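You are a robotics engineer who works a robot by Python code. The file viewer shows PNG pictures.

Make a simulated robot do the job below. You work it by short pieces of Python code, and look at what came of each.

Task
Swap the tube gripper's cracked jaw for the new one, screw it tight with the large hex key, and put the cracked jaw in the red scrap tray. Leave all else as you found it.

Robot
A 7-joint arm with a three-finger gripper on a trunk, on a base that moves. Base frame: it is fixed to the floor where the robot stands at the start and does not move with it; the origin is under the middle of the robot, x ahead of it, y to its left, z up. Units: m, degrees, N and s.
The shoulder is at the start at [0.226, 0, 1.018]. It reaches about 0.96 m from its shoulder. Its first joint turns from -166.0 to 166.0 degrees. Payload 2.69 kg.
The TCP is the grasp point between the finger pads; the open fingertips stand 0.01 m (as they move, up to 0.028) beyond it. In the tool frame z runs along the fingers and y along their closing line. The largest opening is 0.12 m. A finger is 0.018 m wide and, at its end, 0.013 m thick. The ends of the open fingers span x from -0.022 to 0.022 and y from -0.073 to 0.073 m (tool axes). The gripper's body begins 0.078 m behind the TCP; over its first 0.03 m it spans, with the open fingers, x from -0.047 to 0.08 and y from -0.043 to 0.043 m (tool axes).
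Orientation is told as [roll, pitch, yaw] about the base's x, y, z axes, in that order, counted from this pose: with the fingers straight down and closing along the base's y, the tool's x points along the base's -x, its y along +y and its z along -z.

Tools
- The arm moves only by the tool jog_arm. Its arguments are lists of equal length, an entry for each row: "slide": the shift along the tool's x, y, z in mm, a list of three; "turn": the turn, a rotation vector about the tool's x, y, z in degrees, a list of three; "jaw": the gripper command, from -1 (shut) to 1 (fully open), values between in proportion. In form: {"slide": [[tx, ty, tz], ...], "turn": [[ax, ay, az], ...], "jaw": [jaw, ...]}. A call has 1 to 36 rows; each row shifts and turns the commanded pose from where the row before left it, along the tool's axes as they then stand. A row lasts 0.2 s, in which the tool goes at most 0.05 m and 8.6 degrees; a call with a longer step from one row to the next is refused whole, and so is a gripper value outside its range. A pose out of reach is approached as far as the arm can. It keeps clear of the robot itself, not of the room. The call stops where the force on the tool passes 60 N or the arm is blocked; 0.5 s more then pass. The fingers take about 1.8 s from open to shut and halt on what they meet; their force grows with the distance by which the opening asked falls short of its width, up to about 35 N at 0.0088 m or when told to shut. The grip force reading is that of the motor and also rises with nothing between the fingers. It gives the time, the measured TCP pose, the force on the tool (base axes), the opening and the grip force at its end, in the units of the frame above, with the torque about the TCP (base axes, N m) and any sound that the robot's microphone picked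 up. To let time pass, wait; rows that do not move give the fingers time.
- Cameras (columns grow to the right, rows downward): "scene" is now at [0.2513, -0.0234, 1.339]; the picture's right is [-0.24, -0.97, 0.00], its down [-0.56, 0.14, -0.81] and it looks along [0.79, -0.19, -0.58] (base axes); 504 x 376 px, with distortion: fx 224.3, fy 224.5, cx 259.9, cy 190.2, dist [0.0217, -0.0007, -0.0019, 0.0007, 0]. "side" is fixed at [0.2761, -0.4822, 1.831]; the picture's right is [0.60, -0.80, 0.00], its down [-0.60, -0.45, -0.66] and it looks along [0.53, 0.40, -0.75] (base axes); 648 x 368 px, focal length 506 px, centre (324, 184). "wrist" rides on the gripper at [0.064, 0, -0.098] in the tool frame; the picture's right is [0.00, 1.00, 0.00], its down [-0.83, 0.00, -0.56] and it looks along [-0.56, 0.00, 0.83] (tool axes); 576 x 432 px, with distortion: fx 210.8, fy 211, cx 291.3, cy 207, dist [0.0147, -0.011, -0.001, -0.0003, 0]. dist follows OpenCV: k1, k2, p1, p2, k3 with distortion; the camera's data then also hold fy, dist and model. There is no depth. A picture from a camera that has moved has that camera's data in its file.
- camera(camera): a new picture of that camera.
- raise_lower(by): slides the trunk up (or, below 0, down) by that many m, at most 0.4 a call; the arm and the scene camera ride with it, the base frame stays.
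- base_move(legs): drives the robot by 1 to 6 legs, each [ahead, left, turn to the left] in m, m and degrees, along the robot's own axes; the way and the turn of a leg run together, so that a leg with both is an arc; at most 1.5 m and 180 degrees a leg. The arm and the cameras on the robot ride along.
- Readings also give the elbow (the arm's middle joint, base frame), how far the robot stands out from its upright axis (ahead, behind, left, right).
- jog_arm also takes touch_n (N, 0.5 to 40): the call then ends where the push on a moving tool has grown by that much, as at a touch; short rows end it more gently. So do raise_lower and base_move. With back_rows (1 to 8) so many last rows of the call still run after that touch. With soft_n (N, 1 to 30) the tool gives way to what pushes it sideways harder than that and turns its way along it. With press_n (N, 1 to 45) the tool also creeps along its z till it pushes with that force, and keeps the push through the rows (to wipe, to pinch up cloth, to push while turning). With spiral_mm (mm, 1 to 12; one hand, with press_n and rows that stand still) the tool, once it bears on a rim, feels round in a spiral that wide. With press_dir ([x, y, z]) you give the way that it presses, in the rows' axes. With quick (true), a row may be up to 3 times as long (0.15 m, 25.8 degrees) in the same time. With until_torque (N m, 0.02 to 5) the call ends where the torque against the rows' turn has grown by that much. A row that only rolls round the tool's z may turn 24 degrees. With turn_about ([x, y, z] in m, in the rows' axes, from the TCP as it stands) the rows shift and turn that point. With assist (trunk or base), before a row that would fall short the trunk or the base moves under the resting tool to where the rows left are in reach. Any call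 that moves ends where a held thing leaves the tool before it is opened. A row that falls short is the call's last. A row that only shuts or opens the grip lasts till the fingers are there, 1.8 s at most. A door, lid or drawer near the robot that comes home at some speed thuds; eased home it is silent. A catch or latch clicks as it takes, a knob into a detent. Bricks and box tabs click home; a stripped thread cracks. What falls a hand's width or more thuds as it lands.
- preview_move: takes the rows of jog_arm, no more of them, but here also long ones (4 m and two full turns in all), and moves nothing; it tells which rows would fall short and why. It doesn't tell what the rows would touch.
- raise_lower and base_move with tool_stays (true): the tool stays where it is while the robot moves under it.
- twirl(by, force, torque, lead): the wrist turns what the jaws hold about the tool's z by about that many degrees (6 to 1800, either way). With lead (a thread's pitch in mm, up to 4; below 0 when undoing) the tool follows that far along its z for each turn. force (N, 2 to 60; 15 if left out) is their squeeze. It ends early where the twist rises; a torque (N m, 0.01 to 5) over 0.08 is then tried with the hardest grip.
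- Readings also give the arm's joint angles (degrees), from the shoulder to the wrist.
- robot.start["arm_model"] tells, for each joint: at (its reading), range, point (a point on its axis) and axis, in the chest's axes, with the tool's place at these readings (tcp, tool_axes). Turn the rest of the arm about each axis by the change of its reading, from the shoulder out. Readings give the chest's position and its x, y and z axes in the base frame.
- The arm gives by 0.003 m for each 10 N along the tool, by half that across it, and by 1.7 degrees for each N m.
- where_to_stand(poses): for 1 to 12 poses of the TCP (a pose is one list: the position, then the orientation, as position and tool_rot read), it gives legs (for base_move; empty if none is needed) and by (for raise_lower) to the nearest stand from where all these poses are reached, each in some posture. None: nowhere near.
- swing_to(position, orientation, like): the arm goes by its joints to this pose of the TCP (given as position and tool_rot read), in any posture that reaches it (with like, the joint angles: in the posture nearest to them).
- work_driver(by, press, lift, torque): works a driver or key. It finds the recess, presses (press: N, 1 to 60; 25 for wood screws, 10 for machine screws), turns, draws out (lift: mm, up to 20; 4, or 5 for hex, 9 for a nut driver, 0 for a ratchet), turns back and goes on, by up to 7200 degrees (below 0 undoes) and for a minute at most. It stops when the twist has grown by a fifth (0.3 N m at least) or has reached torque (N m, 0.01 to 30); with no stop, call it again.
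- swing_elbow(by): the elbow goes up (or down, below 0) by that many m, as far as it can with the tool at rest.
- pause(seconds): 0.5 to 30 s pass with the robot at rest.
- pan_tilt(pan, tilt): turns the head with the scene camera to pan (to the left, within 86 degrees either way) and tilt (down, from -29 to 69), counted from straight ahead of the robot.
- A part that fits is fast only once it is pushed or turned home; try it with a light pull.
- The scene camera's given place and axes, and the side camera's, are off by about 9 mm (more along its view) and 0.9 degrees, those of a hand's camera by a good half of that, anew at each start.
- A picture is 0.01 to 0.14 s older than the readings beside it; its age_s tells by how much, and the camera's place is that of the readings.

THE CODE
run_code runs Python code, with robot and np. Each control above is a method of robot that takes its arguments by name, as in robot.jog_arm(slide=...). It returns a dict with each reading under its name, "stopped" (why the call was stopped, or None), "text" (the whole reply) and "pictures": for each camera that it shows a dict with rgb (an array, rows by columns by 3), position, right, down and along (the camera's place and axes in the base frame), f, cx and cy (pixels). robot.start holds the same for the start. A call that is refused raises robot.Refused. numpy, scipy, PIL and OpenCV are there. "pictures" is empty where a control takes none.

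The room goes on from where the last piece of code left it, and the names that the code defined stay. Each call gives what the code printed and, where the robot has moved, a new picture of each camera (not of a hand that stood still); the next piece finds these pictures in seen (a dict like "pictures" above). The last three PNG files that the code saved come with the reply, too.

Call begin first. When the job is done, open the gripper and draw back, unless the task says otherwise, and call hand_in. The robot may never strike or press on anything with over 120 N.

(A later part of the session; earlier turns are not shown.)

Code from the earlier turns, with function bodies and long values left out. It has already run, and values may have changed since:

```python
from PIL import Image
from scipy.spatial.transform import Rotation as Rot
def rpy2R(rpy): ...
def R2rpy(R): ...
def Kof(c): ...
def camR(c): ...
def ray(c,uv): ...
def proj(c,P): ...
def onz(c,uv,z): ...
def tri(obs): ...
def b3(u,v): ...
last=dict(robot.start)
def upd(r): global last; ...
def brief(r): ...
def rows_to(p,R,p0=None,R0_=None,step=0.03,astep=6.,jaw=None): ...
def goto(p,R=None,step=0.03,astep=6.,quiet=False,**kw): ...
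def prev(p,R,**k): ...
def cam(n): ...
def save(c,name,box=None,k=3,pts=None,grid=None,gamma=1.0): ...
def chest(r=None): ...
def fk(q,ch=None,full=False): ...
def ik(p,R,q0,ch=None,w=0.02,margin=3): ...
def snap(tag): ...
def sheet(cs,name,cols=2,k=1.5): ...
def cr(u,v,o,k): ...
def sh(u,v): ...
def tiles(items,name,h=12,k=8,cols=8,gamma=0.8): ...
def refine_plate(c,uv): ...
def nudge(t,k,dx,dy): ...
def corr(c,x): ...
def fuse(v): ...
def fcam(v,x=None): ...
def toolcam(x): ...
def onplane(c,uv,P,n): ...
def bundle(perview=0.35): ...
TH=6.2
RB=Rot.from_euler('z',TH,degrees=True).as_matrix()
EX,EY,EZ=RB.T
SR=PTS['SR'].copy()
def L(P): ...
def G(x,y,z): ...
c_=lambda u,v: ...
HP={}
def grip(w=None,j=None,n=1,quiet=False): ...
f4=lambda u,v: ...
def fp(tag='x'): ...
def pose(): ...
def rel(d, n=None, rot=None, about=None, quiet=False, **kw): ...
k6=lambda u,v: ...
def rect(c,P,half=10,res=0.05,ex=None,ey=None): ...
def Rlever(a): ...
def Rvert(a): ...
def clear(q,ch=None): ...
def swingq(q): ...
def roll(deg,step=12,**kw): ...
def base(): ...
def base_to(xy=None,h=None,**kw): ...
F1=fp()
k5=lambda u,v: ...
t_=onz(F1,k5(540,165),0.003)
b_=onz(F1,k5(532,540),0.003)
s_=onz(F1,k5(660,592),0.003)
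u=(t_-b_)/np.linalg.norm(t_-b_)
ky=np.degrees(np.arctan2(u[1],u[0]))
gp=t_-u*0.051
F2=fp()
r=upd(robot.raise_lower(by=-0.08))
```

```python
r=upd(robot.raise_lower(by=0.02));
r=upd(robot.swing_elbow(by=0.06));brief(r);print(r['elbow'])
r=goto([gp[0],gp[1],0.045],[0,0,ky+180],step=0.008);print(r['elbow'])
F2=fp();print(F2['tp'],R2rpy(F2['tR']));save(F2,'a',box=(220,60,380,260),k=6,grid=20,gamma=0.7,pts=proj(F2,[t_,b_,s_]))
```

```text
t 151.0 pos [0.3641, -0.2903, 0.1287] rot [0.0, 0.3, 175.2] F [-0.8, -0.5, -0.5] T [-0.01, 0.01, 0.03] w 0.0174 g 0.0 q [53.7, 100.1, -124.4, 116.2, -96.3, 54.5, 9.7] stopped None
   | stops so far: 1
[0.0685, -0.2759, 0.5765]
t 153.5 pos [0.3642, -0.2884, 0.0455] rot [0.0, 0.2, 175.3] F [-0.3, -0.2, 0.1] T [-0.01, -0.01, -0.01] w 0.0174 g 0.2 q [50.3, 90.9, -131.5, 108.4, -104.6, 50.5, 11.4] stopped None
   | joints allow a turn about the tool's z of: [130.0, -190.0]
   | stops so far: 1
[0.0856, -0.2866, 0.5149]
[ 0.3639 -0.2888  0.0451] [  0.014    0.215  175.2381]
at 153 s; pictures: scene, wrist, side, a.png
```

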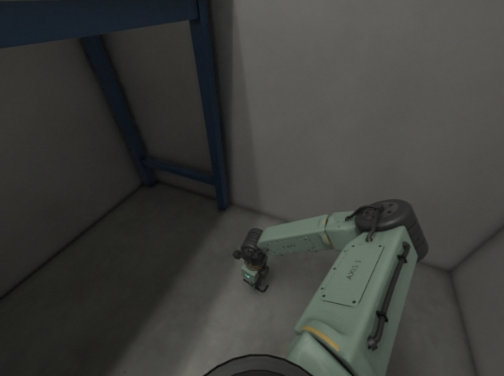

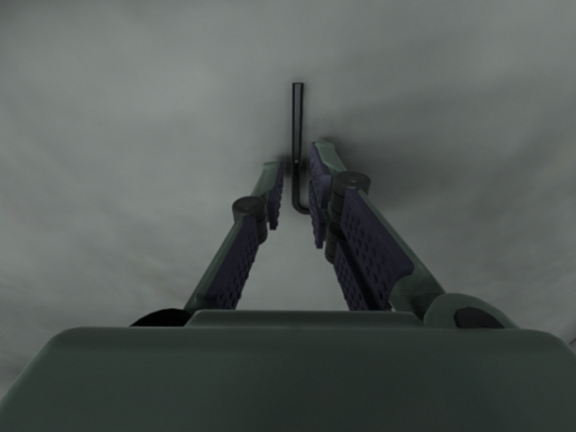

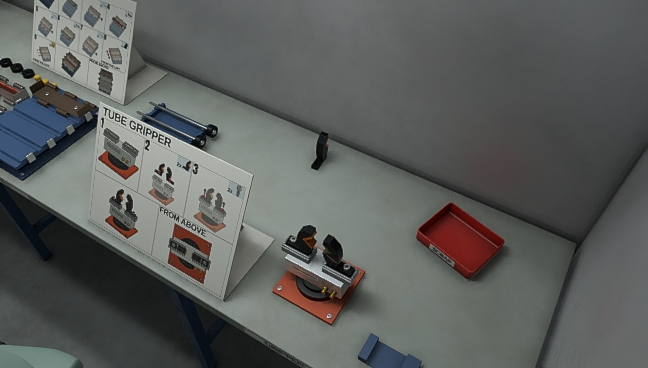

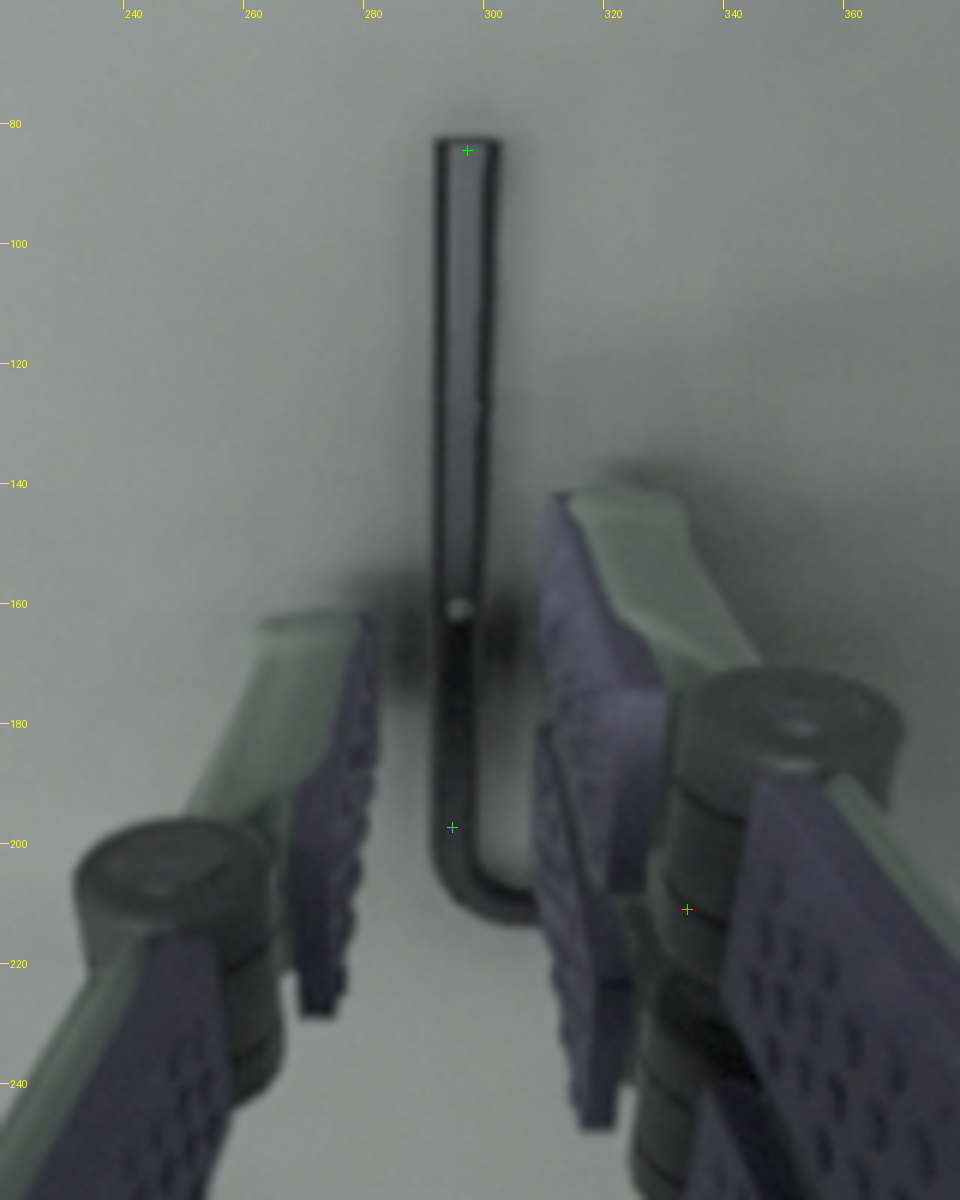

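```python
grip(0.013,n=2,quiet=True)
r=rel([0,0,-14],n=5,touch_n=3)
r=rel([0,0,-10],n=14,touch_n=2.5)
def mf(s=0.6):
    r=upd(robot.pause(seconds=s));return np.array(r.get('mean force',r['wrist_force']))
print(mf(),last['text'])
c=fp();print(c['tp'])
```

```text
t 155.7 pos [0.3632, -0.2887, 0.0316] rot [0.2, 0.0, 175.0] F [0.4, 0.0, -0.1] T [-0.04, -0.01, 0.02] w 0.0126 g 0.1 q [49.5, 89.4, -132.4, 106.9, -105.9, 50.1, 12.1] stopped None
   | joints allow a turn about the tool's z of: [120.0, -180.0]
   | stops so far: 1
t 157.7 pos [0.3629, -0.2882, 0.0277] rot [0.2, 0.0, 175.0] F [0.2, 1.3, 0.2] T [0.03, 0.03, -0.02] w 0.0126 g 0.1 q [49.5, 89.1, -132.5, 106.6, -106.0, 50.1, 12.0] stopped stopped in row 7: the force on the tool changed by as much as was asked; the commanded pose now lies on the row's line, as far along as the tool got
   | joints allow a turn about the tool's z of: [110.0, -180.0]
   | stops so far: 1
   | stopped in row 7: the force on the tool changed by as much as was asked; the commanded pose now lies on the row's line, as far along as the tool got
[-0.43  0.02  0.43] time_s: 158.3
position: [0.3629, -0.2882, 0.0277]
tool_rot: [0.2, 0.0, 175.0]
wrist_force: [0.1, 0.2, 0.8]
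mean force: [-0.43, 0.02, 0.43]
torque: [0.02, 0.0, -0.03]
gripper_width: 0.0126
grasp_force: 0.1
joint angles: [49.5, 89.1, -132.5, 106.6, -106.0, 50.1, 12.1]
elbow: [0.0892, -0.2851, 0.501]
trunk travel left (down, up): [-0.109, 0.504]
robot x, y, heading: [0.0426, 0.2585, -56.4]
stands out: [0.695, 0.306, 0.306, 0.335]
chest position: [0.1103, 0.1505, 0.5311]
chest axes: [[0.5533, -0.833, 0.0], [0.833, 0.5533, 0.0], [0.0, 0.0, 1.0]]
head pan, tilt: [-5.0, 41.9]
stops so far: 1
[ 0.3632 -0.2885  0.0278]
at 158 s; pictures: scene, wrist, side
```

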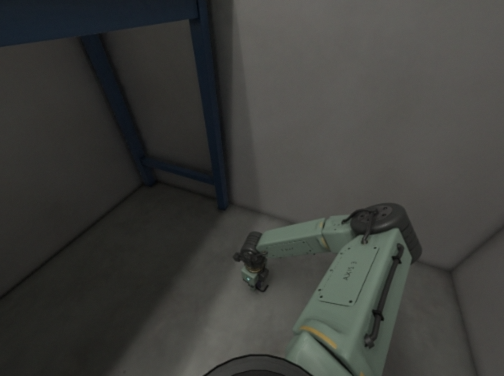

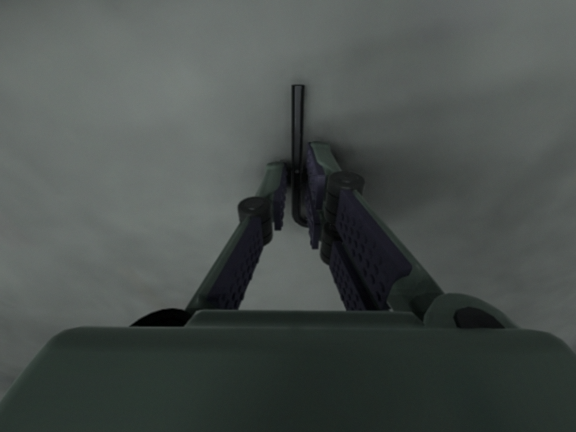

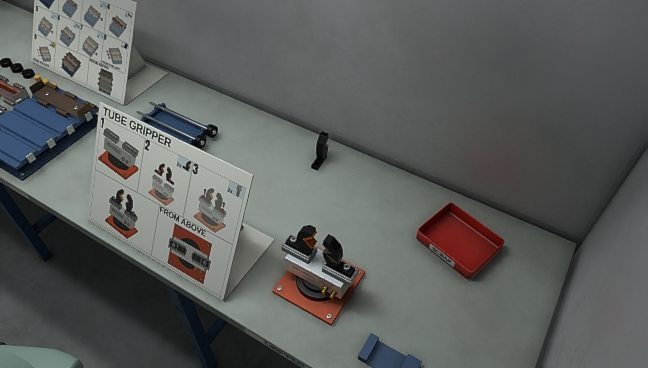

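```python
def brief(r):
    print('t',r.get('time_s'),'pos',r.get('position'),'rot',r.get('tool_rot'),'F',r.get('mean force',r.get('wrist_force')),'T',r.get('torque'),'w',r.get('gripper_width'),'g',r.get('grasp_force'),'q',r.get('joint angles'))
    known=('time_s','position','tool_rot','wrist_force','torque','gripper_width','grasp_force','joint angles','elbow','trunk travel','robot x','stands out','chest','head pan','joints allow','stops so far','mean force')
    for l in r['text'].split('\n'):
        if l.strip() and not l.startswith(known): print('   |',l)
rel([0,0,-0.8],n=2);print(mf())
grip(0.0085,n=3)
grip(0.0045,n=4)
A1=fp()
rel([0,0,6],n=6);print(mf(2.0),last['gripper_width'],last['grasp_force'])
A2=fp()
def pair(cs,name,box,k=6,gamma=0.7,grid=20,pts=None):
    ims=[]
    for i,c in enumerate(cs):
        save(c,'/tmp/t',box=box,k=k,gamma=gamma,grid=grid,pts=None if pts is None else pts[i]);ims.append(np.array(Image.open('/tmp/t.png')))
    Image.fromarray(np.hstack(ims)).save(name+'.png')
pair([A1,A2],'a',(240,60,370,260))
```

```text
t 158.7 pos [0.3629, -0.2882, 0.0276] rot [0.2, 0.0, 175.0] F [-1.4, 0.0, 3.0] T [0.07, 0.04, 0.0] w 0.0126 g 0.0 q [49.5, 89.1, -132.5, 106.6, -106.0, 50.1, 12.0]
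[-0.34 -0.03  2.49]
t 160.1 pos [0.3629, -0.2882, 0.0273] rot [0.1, 0.0, 175.0] F [-0.31, 0.26, 2.55] T [0.02, 0.01, -0.04] w 0.0089 g 0.1 q [49.5, 89.1, -132.5, 106.5, -105.9, 50.0, 11.9]
t 161.3 pos [0.3627, -0.2888, 0.0266] rot [0.1, 0.0, 175.0] F [-0.27, 0.52, 2.46] T [0.02, -0.01, -0.02] w 0.0076 g 16.4 q [49.5, 89.0, -132.5, 106.5, -105.8, 50.0, 11.9]
t 162.8 pos [0.3627, -0.2889, 0.0329] rot [0.1, 0.0, 174.9] F [-0.7, 0.3, -0.7] T [0.01, 0.0, 0.0] w 0.0076 g 16.5 q [49.8, 89.8, -132.1, 107.2, -105.4, 50.3, 11.8]
[-0.19  0.1  -0.36] 0.0076 16.6
at 165 s; pictures: scene, wrist, side, t.png, a.png
```

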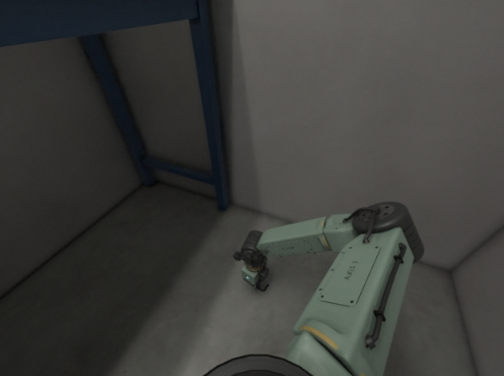

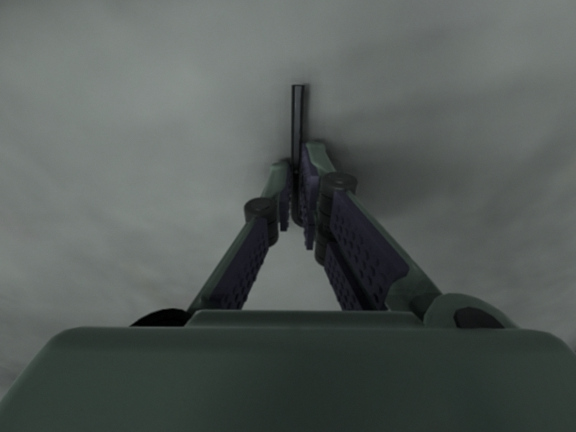

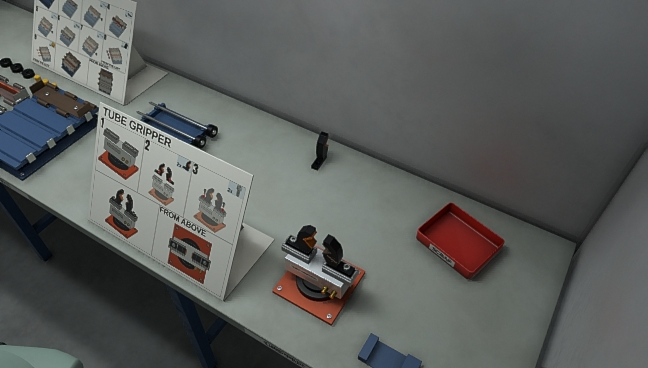

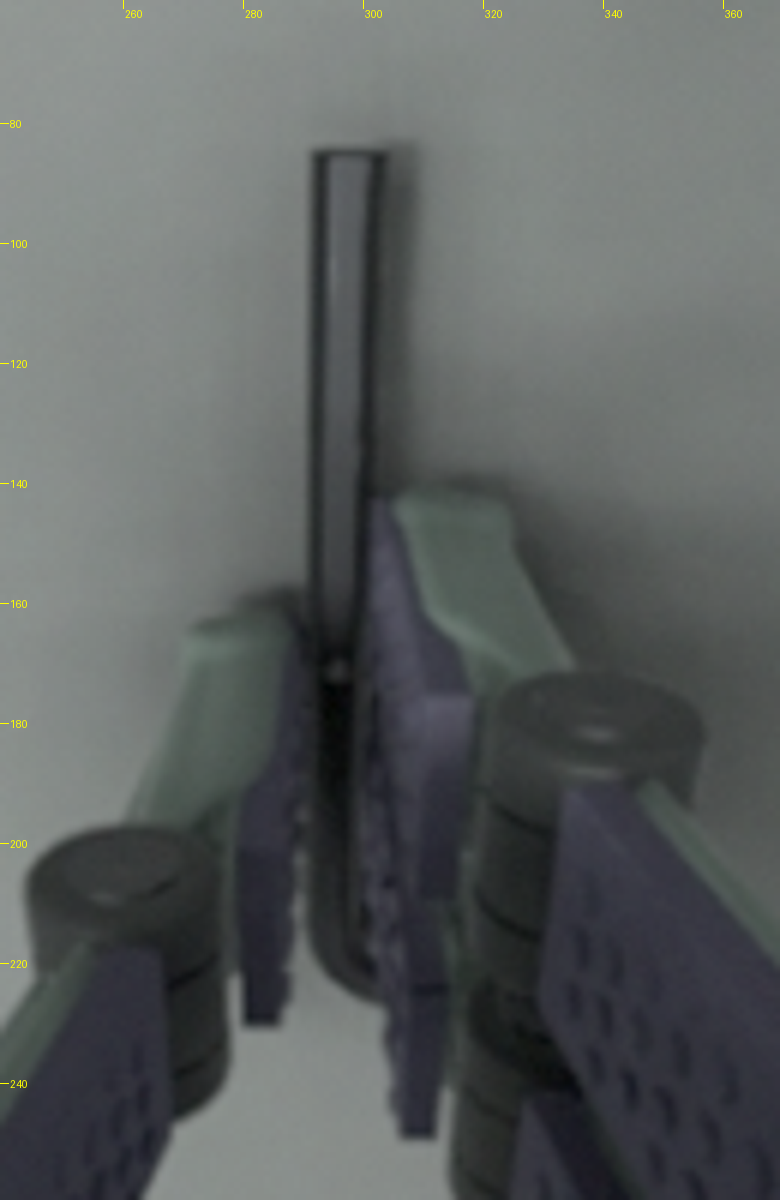

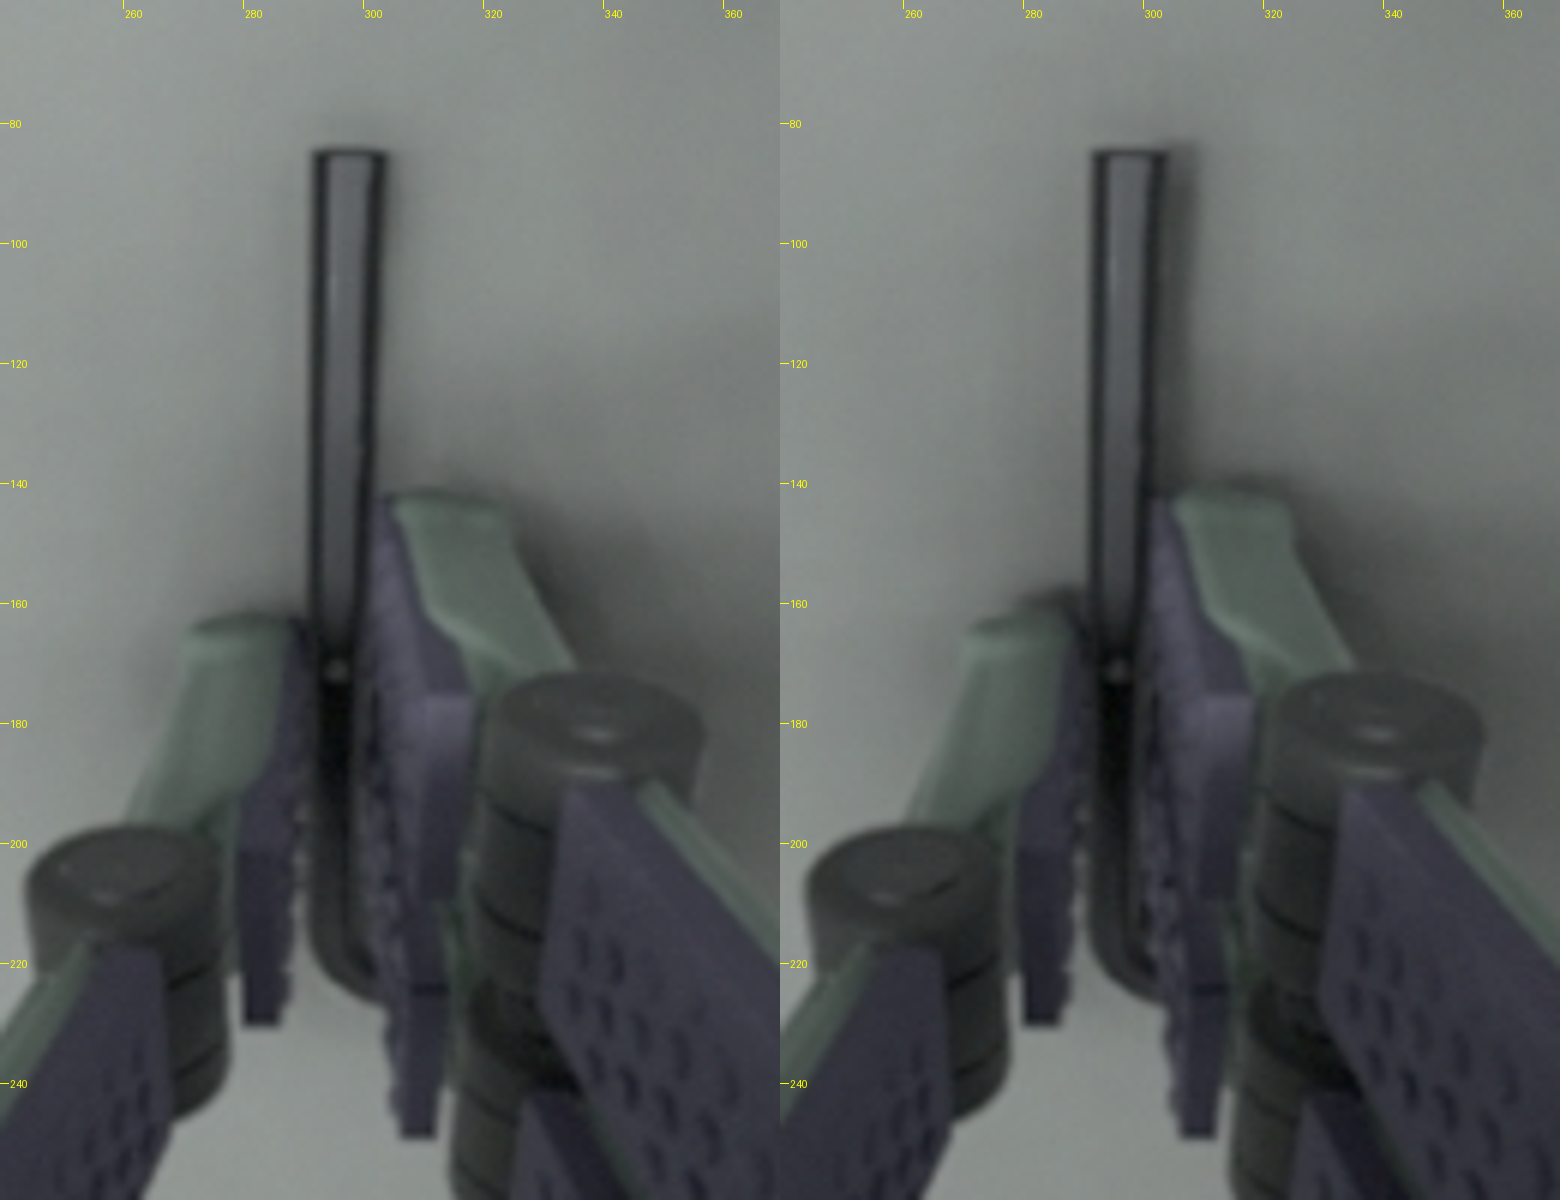

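```python
cs=[A2]
for i in range(4):
    f=mf(15);print(f,last['gripper_width'],last['grasp_force'],last['stopped']);cs.append(fp())
def pair(cs,name,box,k=6,gamma=0.7,grid=20,pts=None):
    ims=[]
    for i,c in enumerate(cs):
        save(c,name,box=box,k=k,gamma=gamma,grid=grid,pts=None if pts is None else pts[i]);ims.append(np.array(Image.open(name+'.png')))
    Image.fromarray(np.hstack(ims)).save(name+'.png')
pair(cs,'a',(265,70,330,250),k=6)
```

```text
[ 0.    0.02 -0.22] 0.0076 16.0 None
[-0.07  0.03 -0.19] 0.0076 15.4 None
[ 0.03  0.04 -0.24] 0.0076 16.9 None
[ 0.01  0.07 -0.25] 0.0076 16.0 None
at 225 s; pictures: scene, wrist, side, a.png
```

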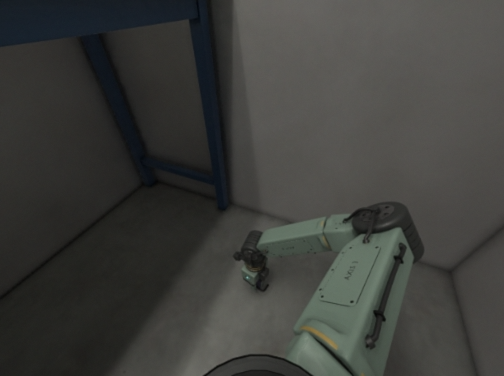

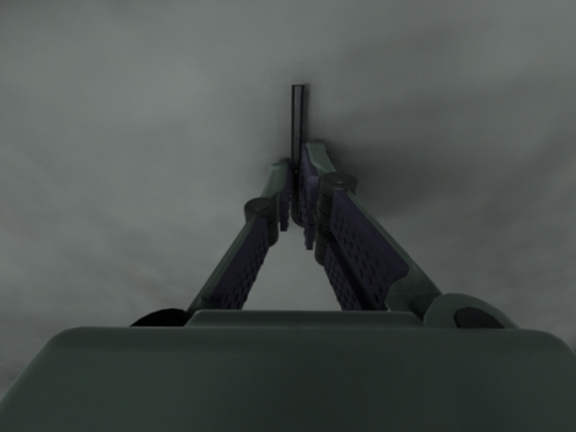

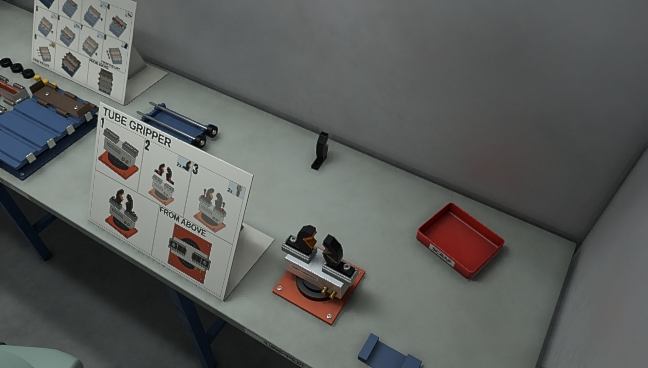

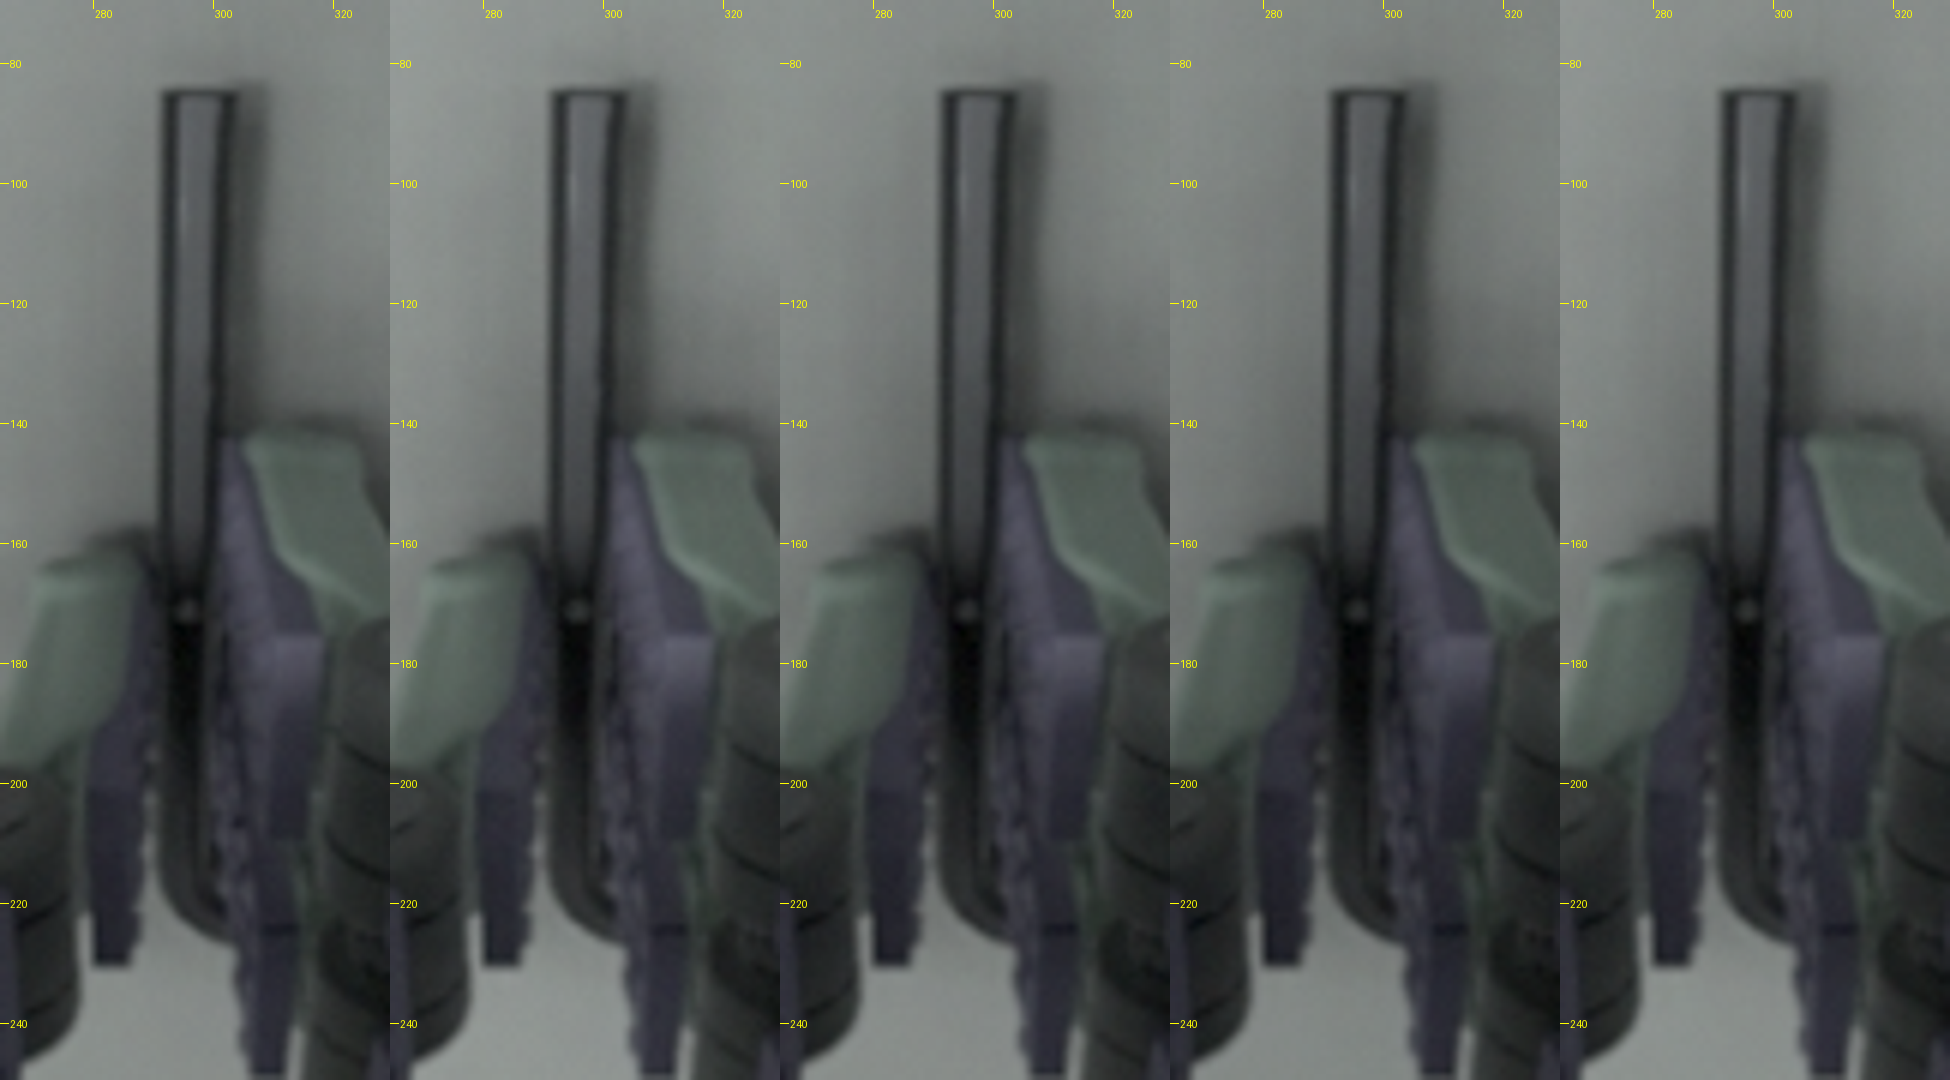

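```python
def held(): return last['gripper_width']>0.0055 and last['grasp_force']>5
r=rel([0,0,150],n=15)
if held(): r=upd(robot.raise_lower(by=0.25));brief(r)
if held(): r=upd(robot.raise_lower(by=0.235));brief(r);print(r['chest position'],r['trunk travel left (down, up)'])
if held():
    pr=prev([0.38,-0.29,0.95],[0,0,215])
    if 'every row' in pr['text']: r=goto([0.38,-0.29,0.95],[0,0,215],step=0.012,astep=3);print(r['elbow'])
```

```text
t 228.3 pos [0.3639, -0.2893, 0.1825] rot [0.1, 0.0, 175.0] F [-0.5, -0.1, -0.8] T [-0.03, -0.01, 0.01] w 0.0076 g 16.1 q [56.2, 105.6, -119.0, 119.9, -90.1, 57.4, 8.2]
t 231.8 pos [0.3633, -0.2878, 0.4314] rot [0.1, 0.0, 175.0] F [-0.2, 0.1, -0.8] T [0.01, 0.0, -0.01] w 0.0076 g 16.6 q [56.3, 105.4, -118.9, 119.8, -90.2, 57.6, 8.2]
t 235.2 pos [0.3631, -0.2885, 0.667] rot [0.1, 0.0, 175.0] F [0.3, 0.5, 0.2] T [-0.01, 0.01, -0.02] w 0.0076 g 16.4 q [56.3, 105.4, -119.0, 119.8, -90.2, 57.5, 8.3]
[0.11, 0.1503, 1.0162] [-0.594, 0.019]
every row is in reach
t 240.4 pos [0.3807, -0.2908, 0.951] rot [-0.4, -0.2, -144.8] F [0.7, 0.6, -0.7] T [0.0, 0.01, -0.01] w 0.0076 g 16.1 q [63.7, 109.6, -76.0, 113.9, -66.3, 94.6, -38.0]
[0.0243, -0.2432, 1.1456]
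at 240 s; pictures: scene, wrist, side
```

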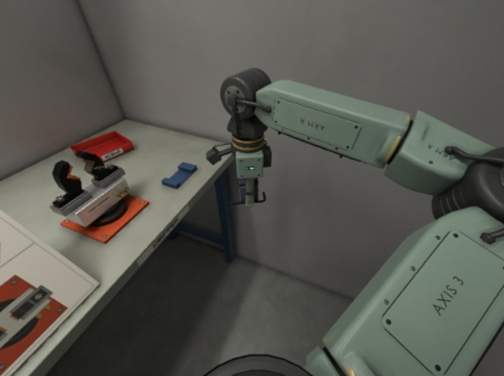

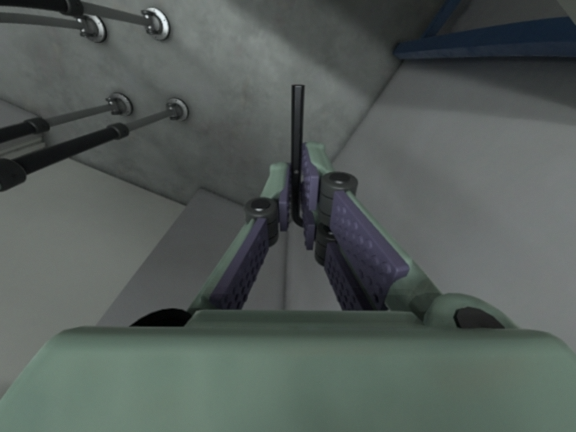

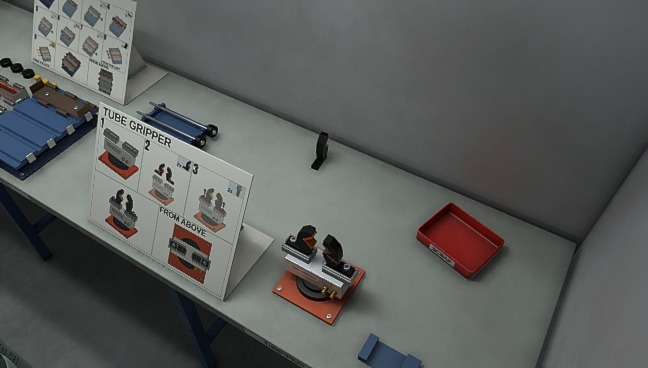

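```python
r=base_to([0.04,0.08])
if held() and not r['stopped']: r=base_to(h=-30)
if held() and not r['stopped']: r=base_to([0.035,-0.037])
print(last['chest position'])
```

```text
t 242.1 pos [0.3784, -0.4691, 0.9496] rot [-0.2, 0.2, -144.8] F [0.1, -1.4, -0.2] T [-0.01, -0.04, 0.01] w 0.0076 g 16.0 q [63.9, 109.3, -75.9, 114.2, -66.4, 94.3, -38.0]
  base [0.0365, 0.0786, -56.6] [0.695, 0.306, 0.306, 0.36] tcpL [-389.5 -237.3  -21.1] elbL [-738.6 -149.4  172.8]
t 244.0 pos [0.5855, -0.2621, 0.9509] rot [-0.2, 0.1, -118.6] F [0.3, 0.0, -1.1] T [0.01, -0.04, -0.02] w 0.0076 g 16.5 q [63.9, 109.4, -75.9, 114.2, -66.4, 94.4, -38.0]
  base [0.0368, 0.0803, -30.1] [0.694, 0.306, 0.306, 0.36] tcpL [-161.2  -53.9  -19.8] elbL [-513.  -130.3  173.3]
t 245.7 pos [0.582, -0.3806, 0.9498] rot [-0.2, 0.2, -118.6] F [-1.0, -0.2, -0.3] T [0.05, -0.01, 0.0] w 0.0076 g 16.2 q [63.9, 109.3, -75.9, 114.2, -66.4, 94.3, -38.0]
  base [0.0325, -0.0431, -30.2] [0.695, 0.306, 0.306, 0.36] tcpL [-177.5 -171.3  -20.9] elbL [-528.  -243.9  173.9]
[0.1446, -0.1041, 1.0177]
at 246 s; pictures: scene, wrist, side
```

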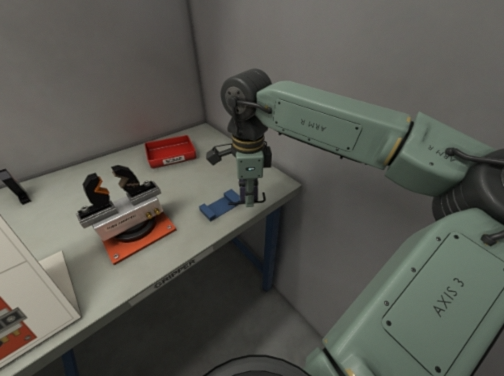

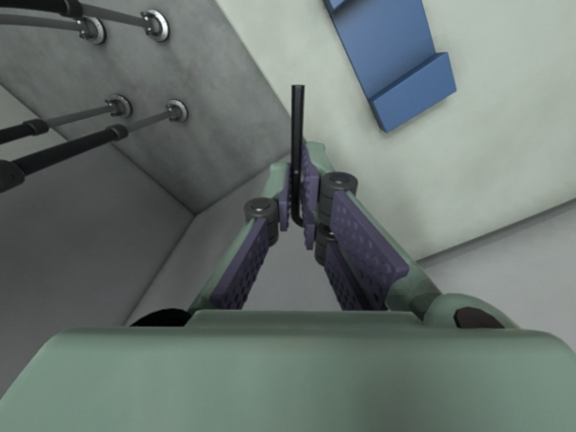

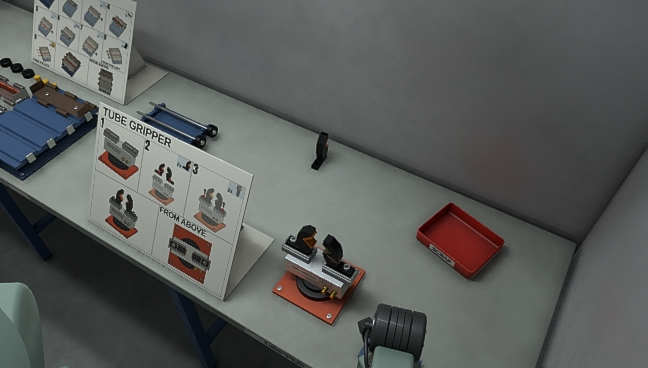

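```python
p=G(-96,-147,0)
r=goto([p[0],p[1],0.915],[0,0,TH+270],step=0.01,astep=3)
c=fp();print(L(c['tp']));save(c,'a',box=(220,60,420,260),k=6,grid=20,gamma=0.7,pts=proj(c,[v for k,v in HP.items() if 'key' not in k]))
```

```text
t 248.5 pos [0.6605, -0.3491, 0.9149] rot [0.2, -0.1, -83.8] F [-0.5, 0.4, -0.8] T [0.02, 0.0, 0.0] w 0.0076 g 16.4 q [49.3, 104.2, -80.8, 106.2, -74.0, 94.4, -67.5]
[ -95.8 -148.3  -55.8]
at 248 s; pictures: scene, wrist, side, a.png
```

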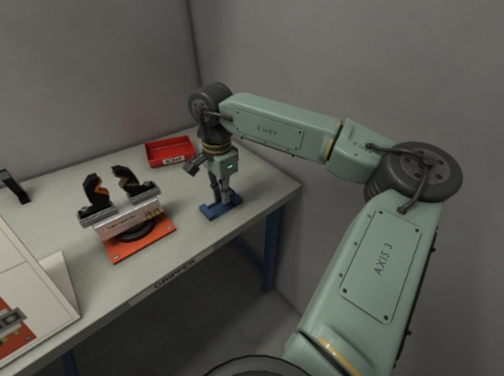

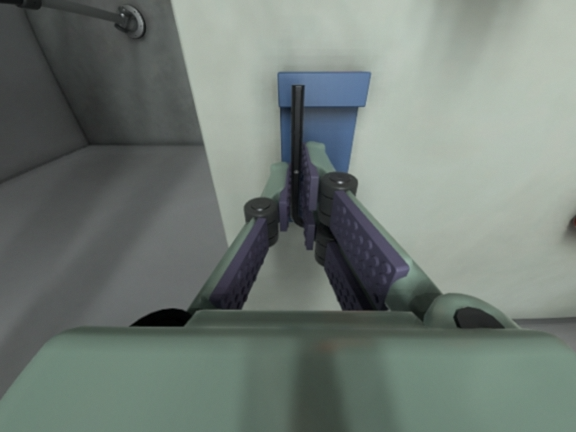

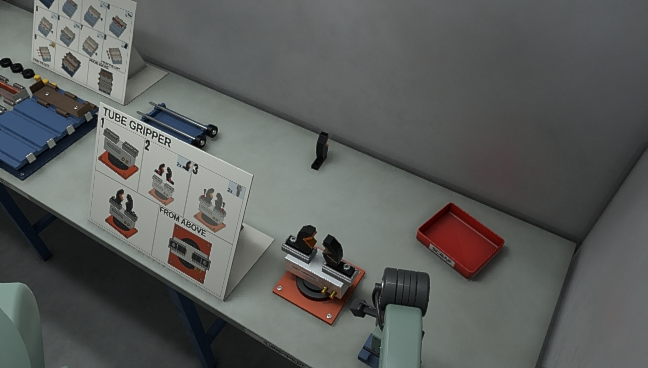

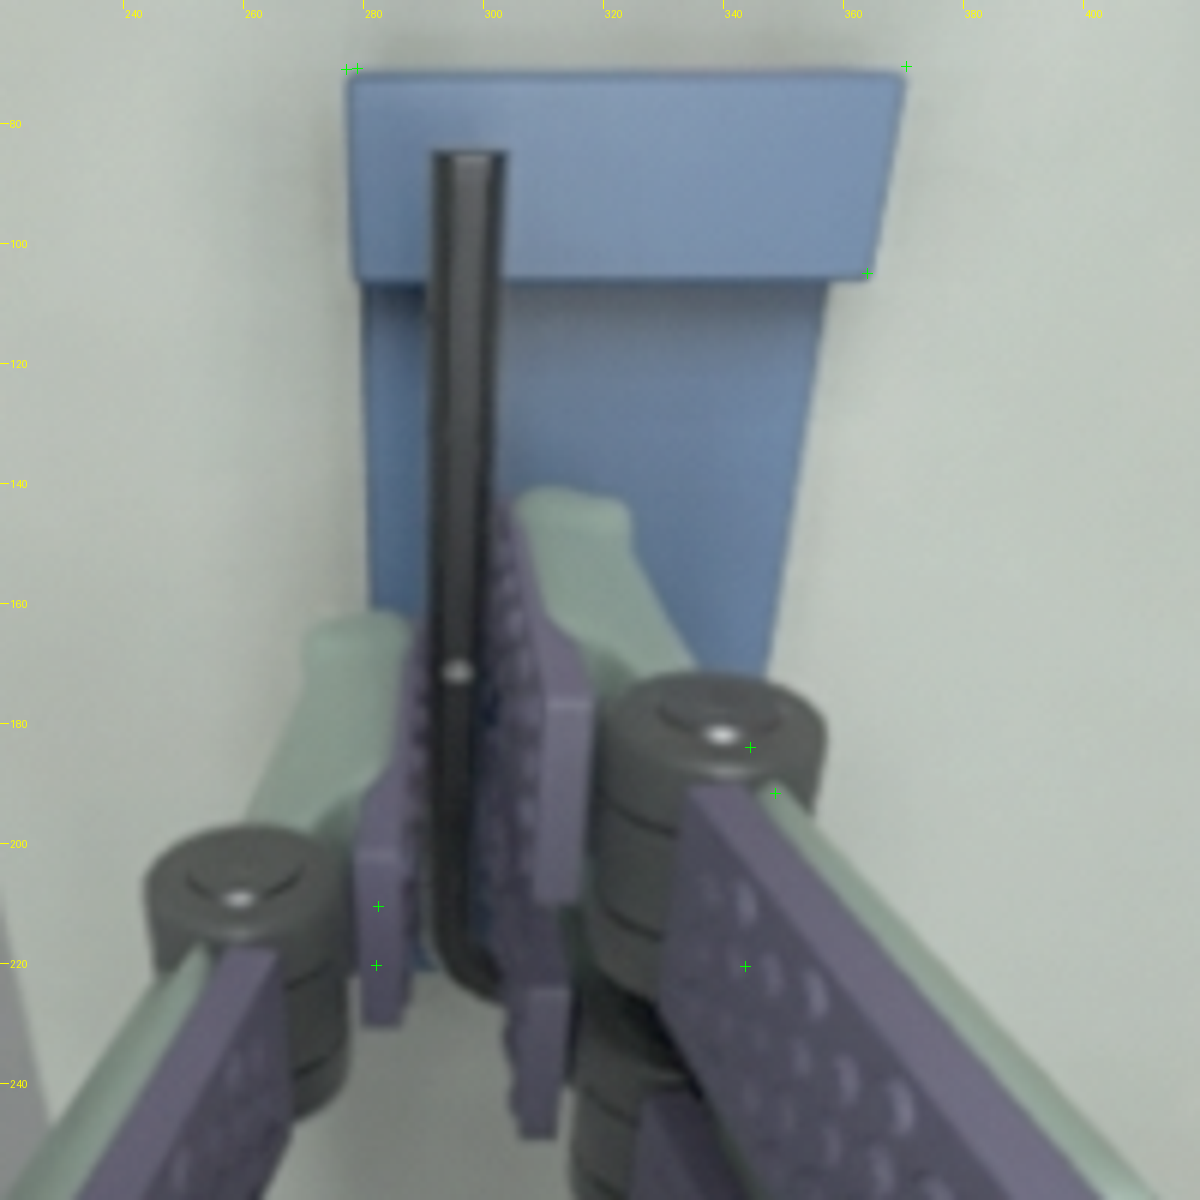

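```python
rel([0,0,-14],n=5,touch_n=2.5)
r=rel([0,0,-12],n=14,touch_n=2.0)
c=fp();print(c['tp'],mf())
grip(0.02,n=3)
rel([0,0,35],quiet=True)
c=fp();save(c,'a',box=(220,60,420,260),k=6,grid=20,gamma=0.7)
```

```text
t 249.8 pos [0.6593, -0.3473, 0.9006] rot [0.0, -0.1, -83.9] F [0.3, -0.5, -0.1] T [0.0, 0.0, -0.01] w 0.0076 g 16.1 q [49.2, 103.3, -82.1, 107.0, -75.0, 93.5, -67.0]
t 252.3 pos [0.6612, -0.3475, 0.8937] rot [0.0, -0.1, -83.9] F [-0.4, -0.2, 0.1] T [0.02, 0.03, -0.01] w 0.0076 g 16.0 q [49.2, 102.9, -82.6, 107.3, -75.6, 93.1, -66.9]
   | stopped in row 10: the force on the tool changed by as much as was asked; the commanded pose now lies on the row's line, as far along as the tool got
[ 0.6613 -0.3473  0.8948] [-0.02  0.02  0.06]
t 254.1 pos [0.6612, -0.3475, 0.8937] rot [0.0, -0.1, -83.9] F [0.06, -0.19, -0.23] T [0.05, -0.01, -0.01] w 0.0196 g 0.0 q [49.2, 102.9, -82.6, 107.3, -75.6, 93.1, -66.9]
at 255 s; pictures: scene, wrist, side, a.png
```

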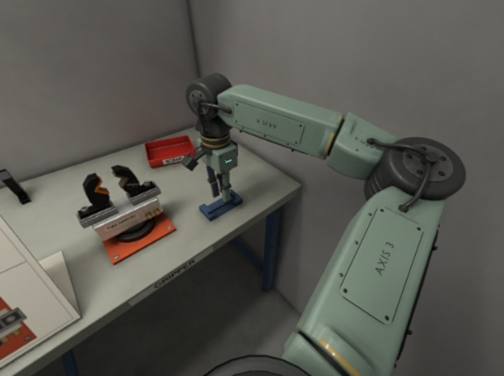

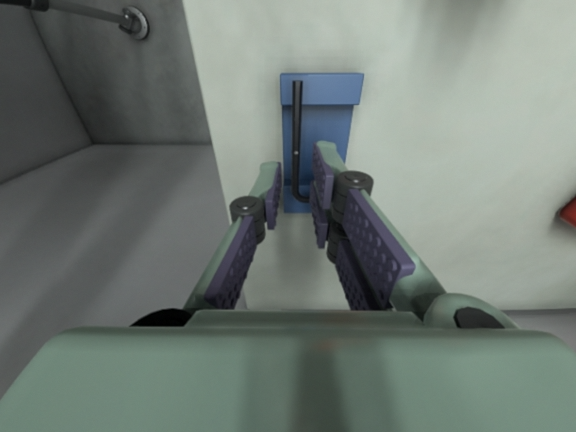

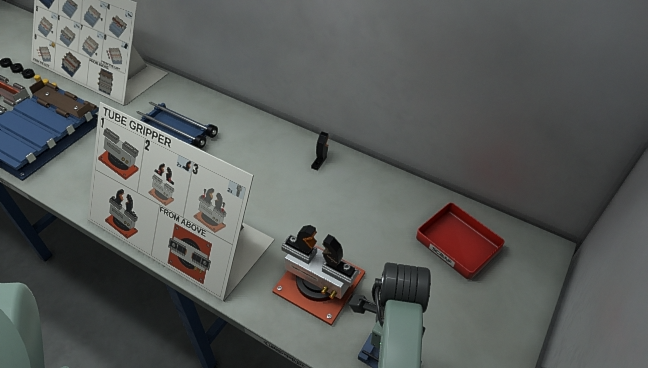

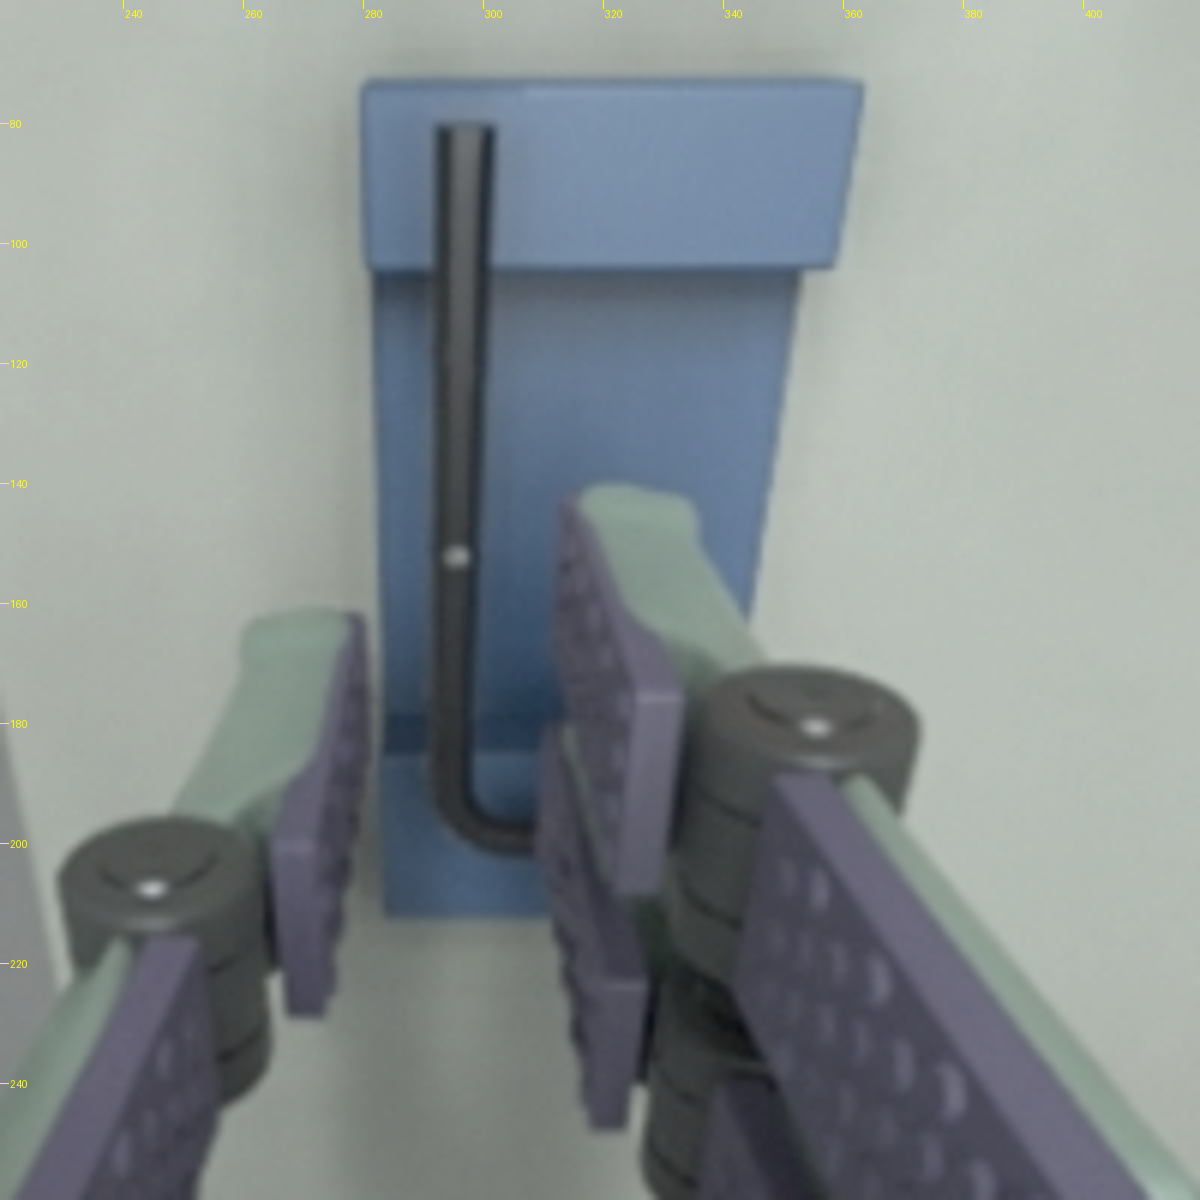

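```python
rel([0,0,30],quiet=True)
brief(roll(180))
Rv=Rvert(95);LTIP=np.array([-0.050,0,0.0162])
pv=SR-Rv@LTIP
P1=G(-40,-110,20)
Rh=Rot.from_rotvec(EX*45,degrees=True).as_matrix()@rpy2R([0,0,TH+92])
for p,R in [(P1,Rh),(pv+RB@[0,-.05,.015],Rv),(pv+RB@[0,-.012,.015],Rv)]:
    pr=prev(p,R)
    if 'every row' not in pr['text']: break
    r=goto(p,R,step=0.012,astep=4);print(r['elbow'])
c=fp();print(L(c['tp']));uv=proj(c,SR)[0];save(c,'a',box=(220,120,370,320),k=6,grid=20,gamma=0.7,pts=[uv])
```

```text
t 259.5 pos [0.6599, -0.346, 0.9611] rot [0.1, 0.0, 95.9] F [0.3, 0.4, 0.0] T [-0.02, 0.03, 0.02] w 0.0196 g 0.1 q [49.4, 110.3, -79.3, 103.2, -67.7, 95.1, 110.7]
every row is in reach
t 262.3 pos [0.7133, -0.3062, 0.9905] rot [-1.8, -45.0, 99.4] F [1.3, -0.5, -0.4] T [-0.02, 0.03, -0.03] w 0.0196 g 0.0 q [40.0, 94.5, -74.5, 76.7, -43.0, 100.9, 100.1]
[0.3818, -0.4796, 1.056]
would fall short: row 8, 9, 10, 11, 12, 13, 14, 15, 16, 17, 18, 19, 20, 21, 22 (row 8: joint 6 at its end (1 is at the shoulder); short by 0.004 m and 8.0 degrees; another posture of the arm reaches the last pose; with assist the robot looks for a place from which the rows are in reach)
[ -39.7 -111.5   19.6]
at 262 s; pictures: scene, wrist, side, a.png
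```

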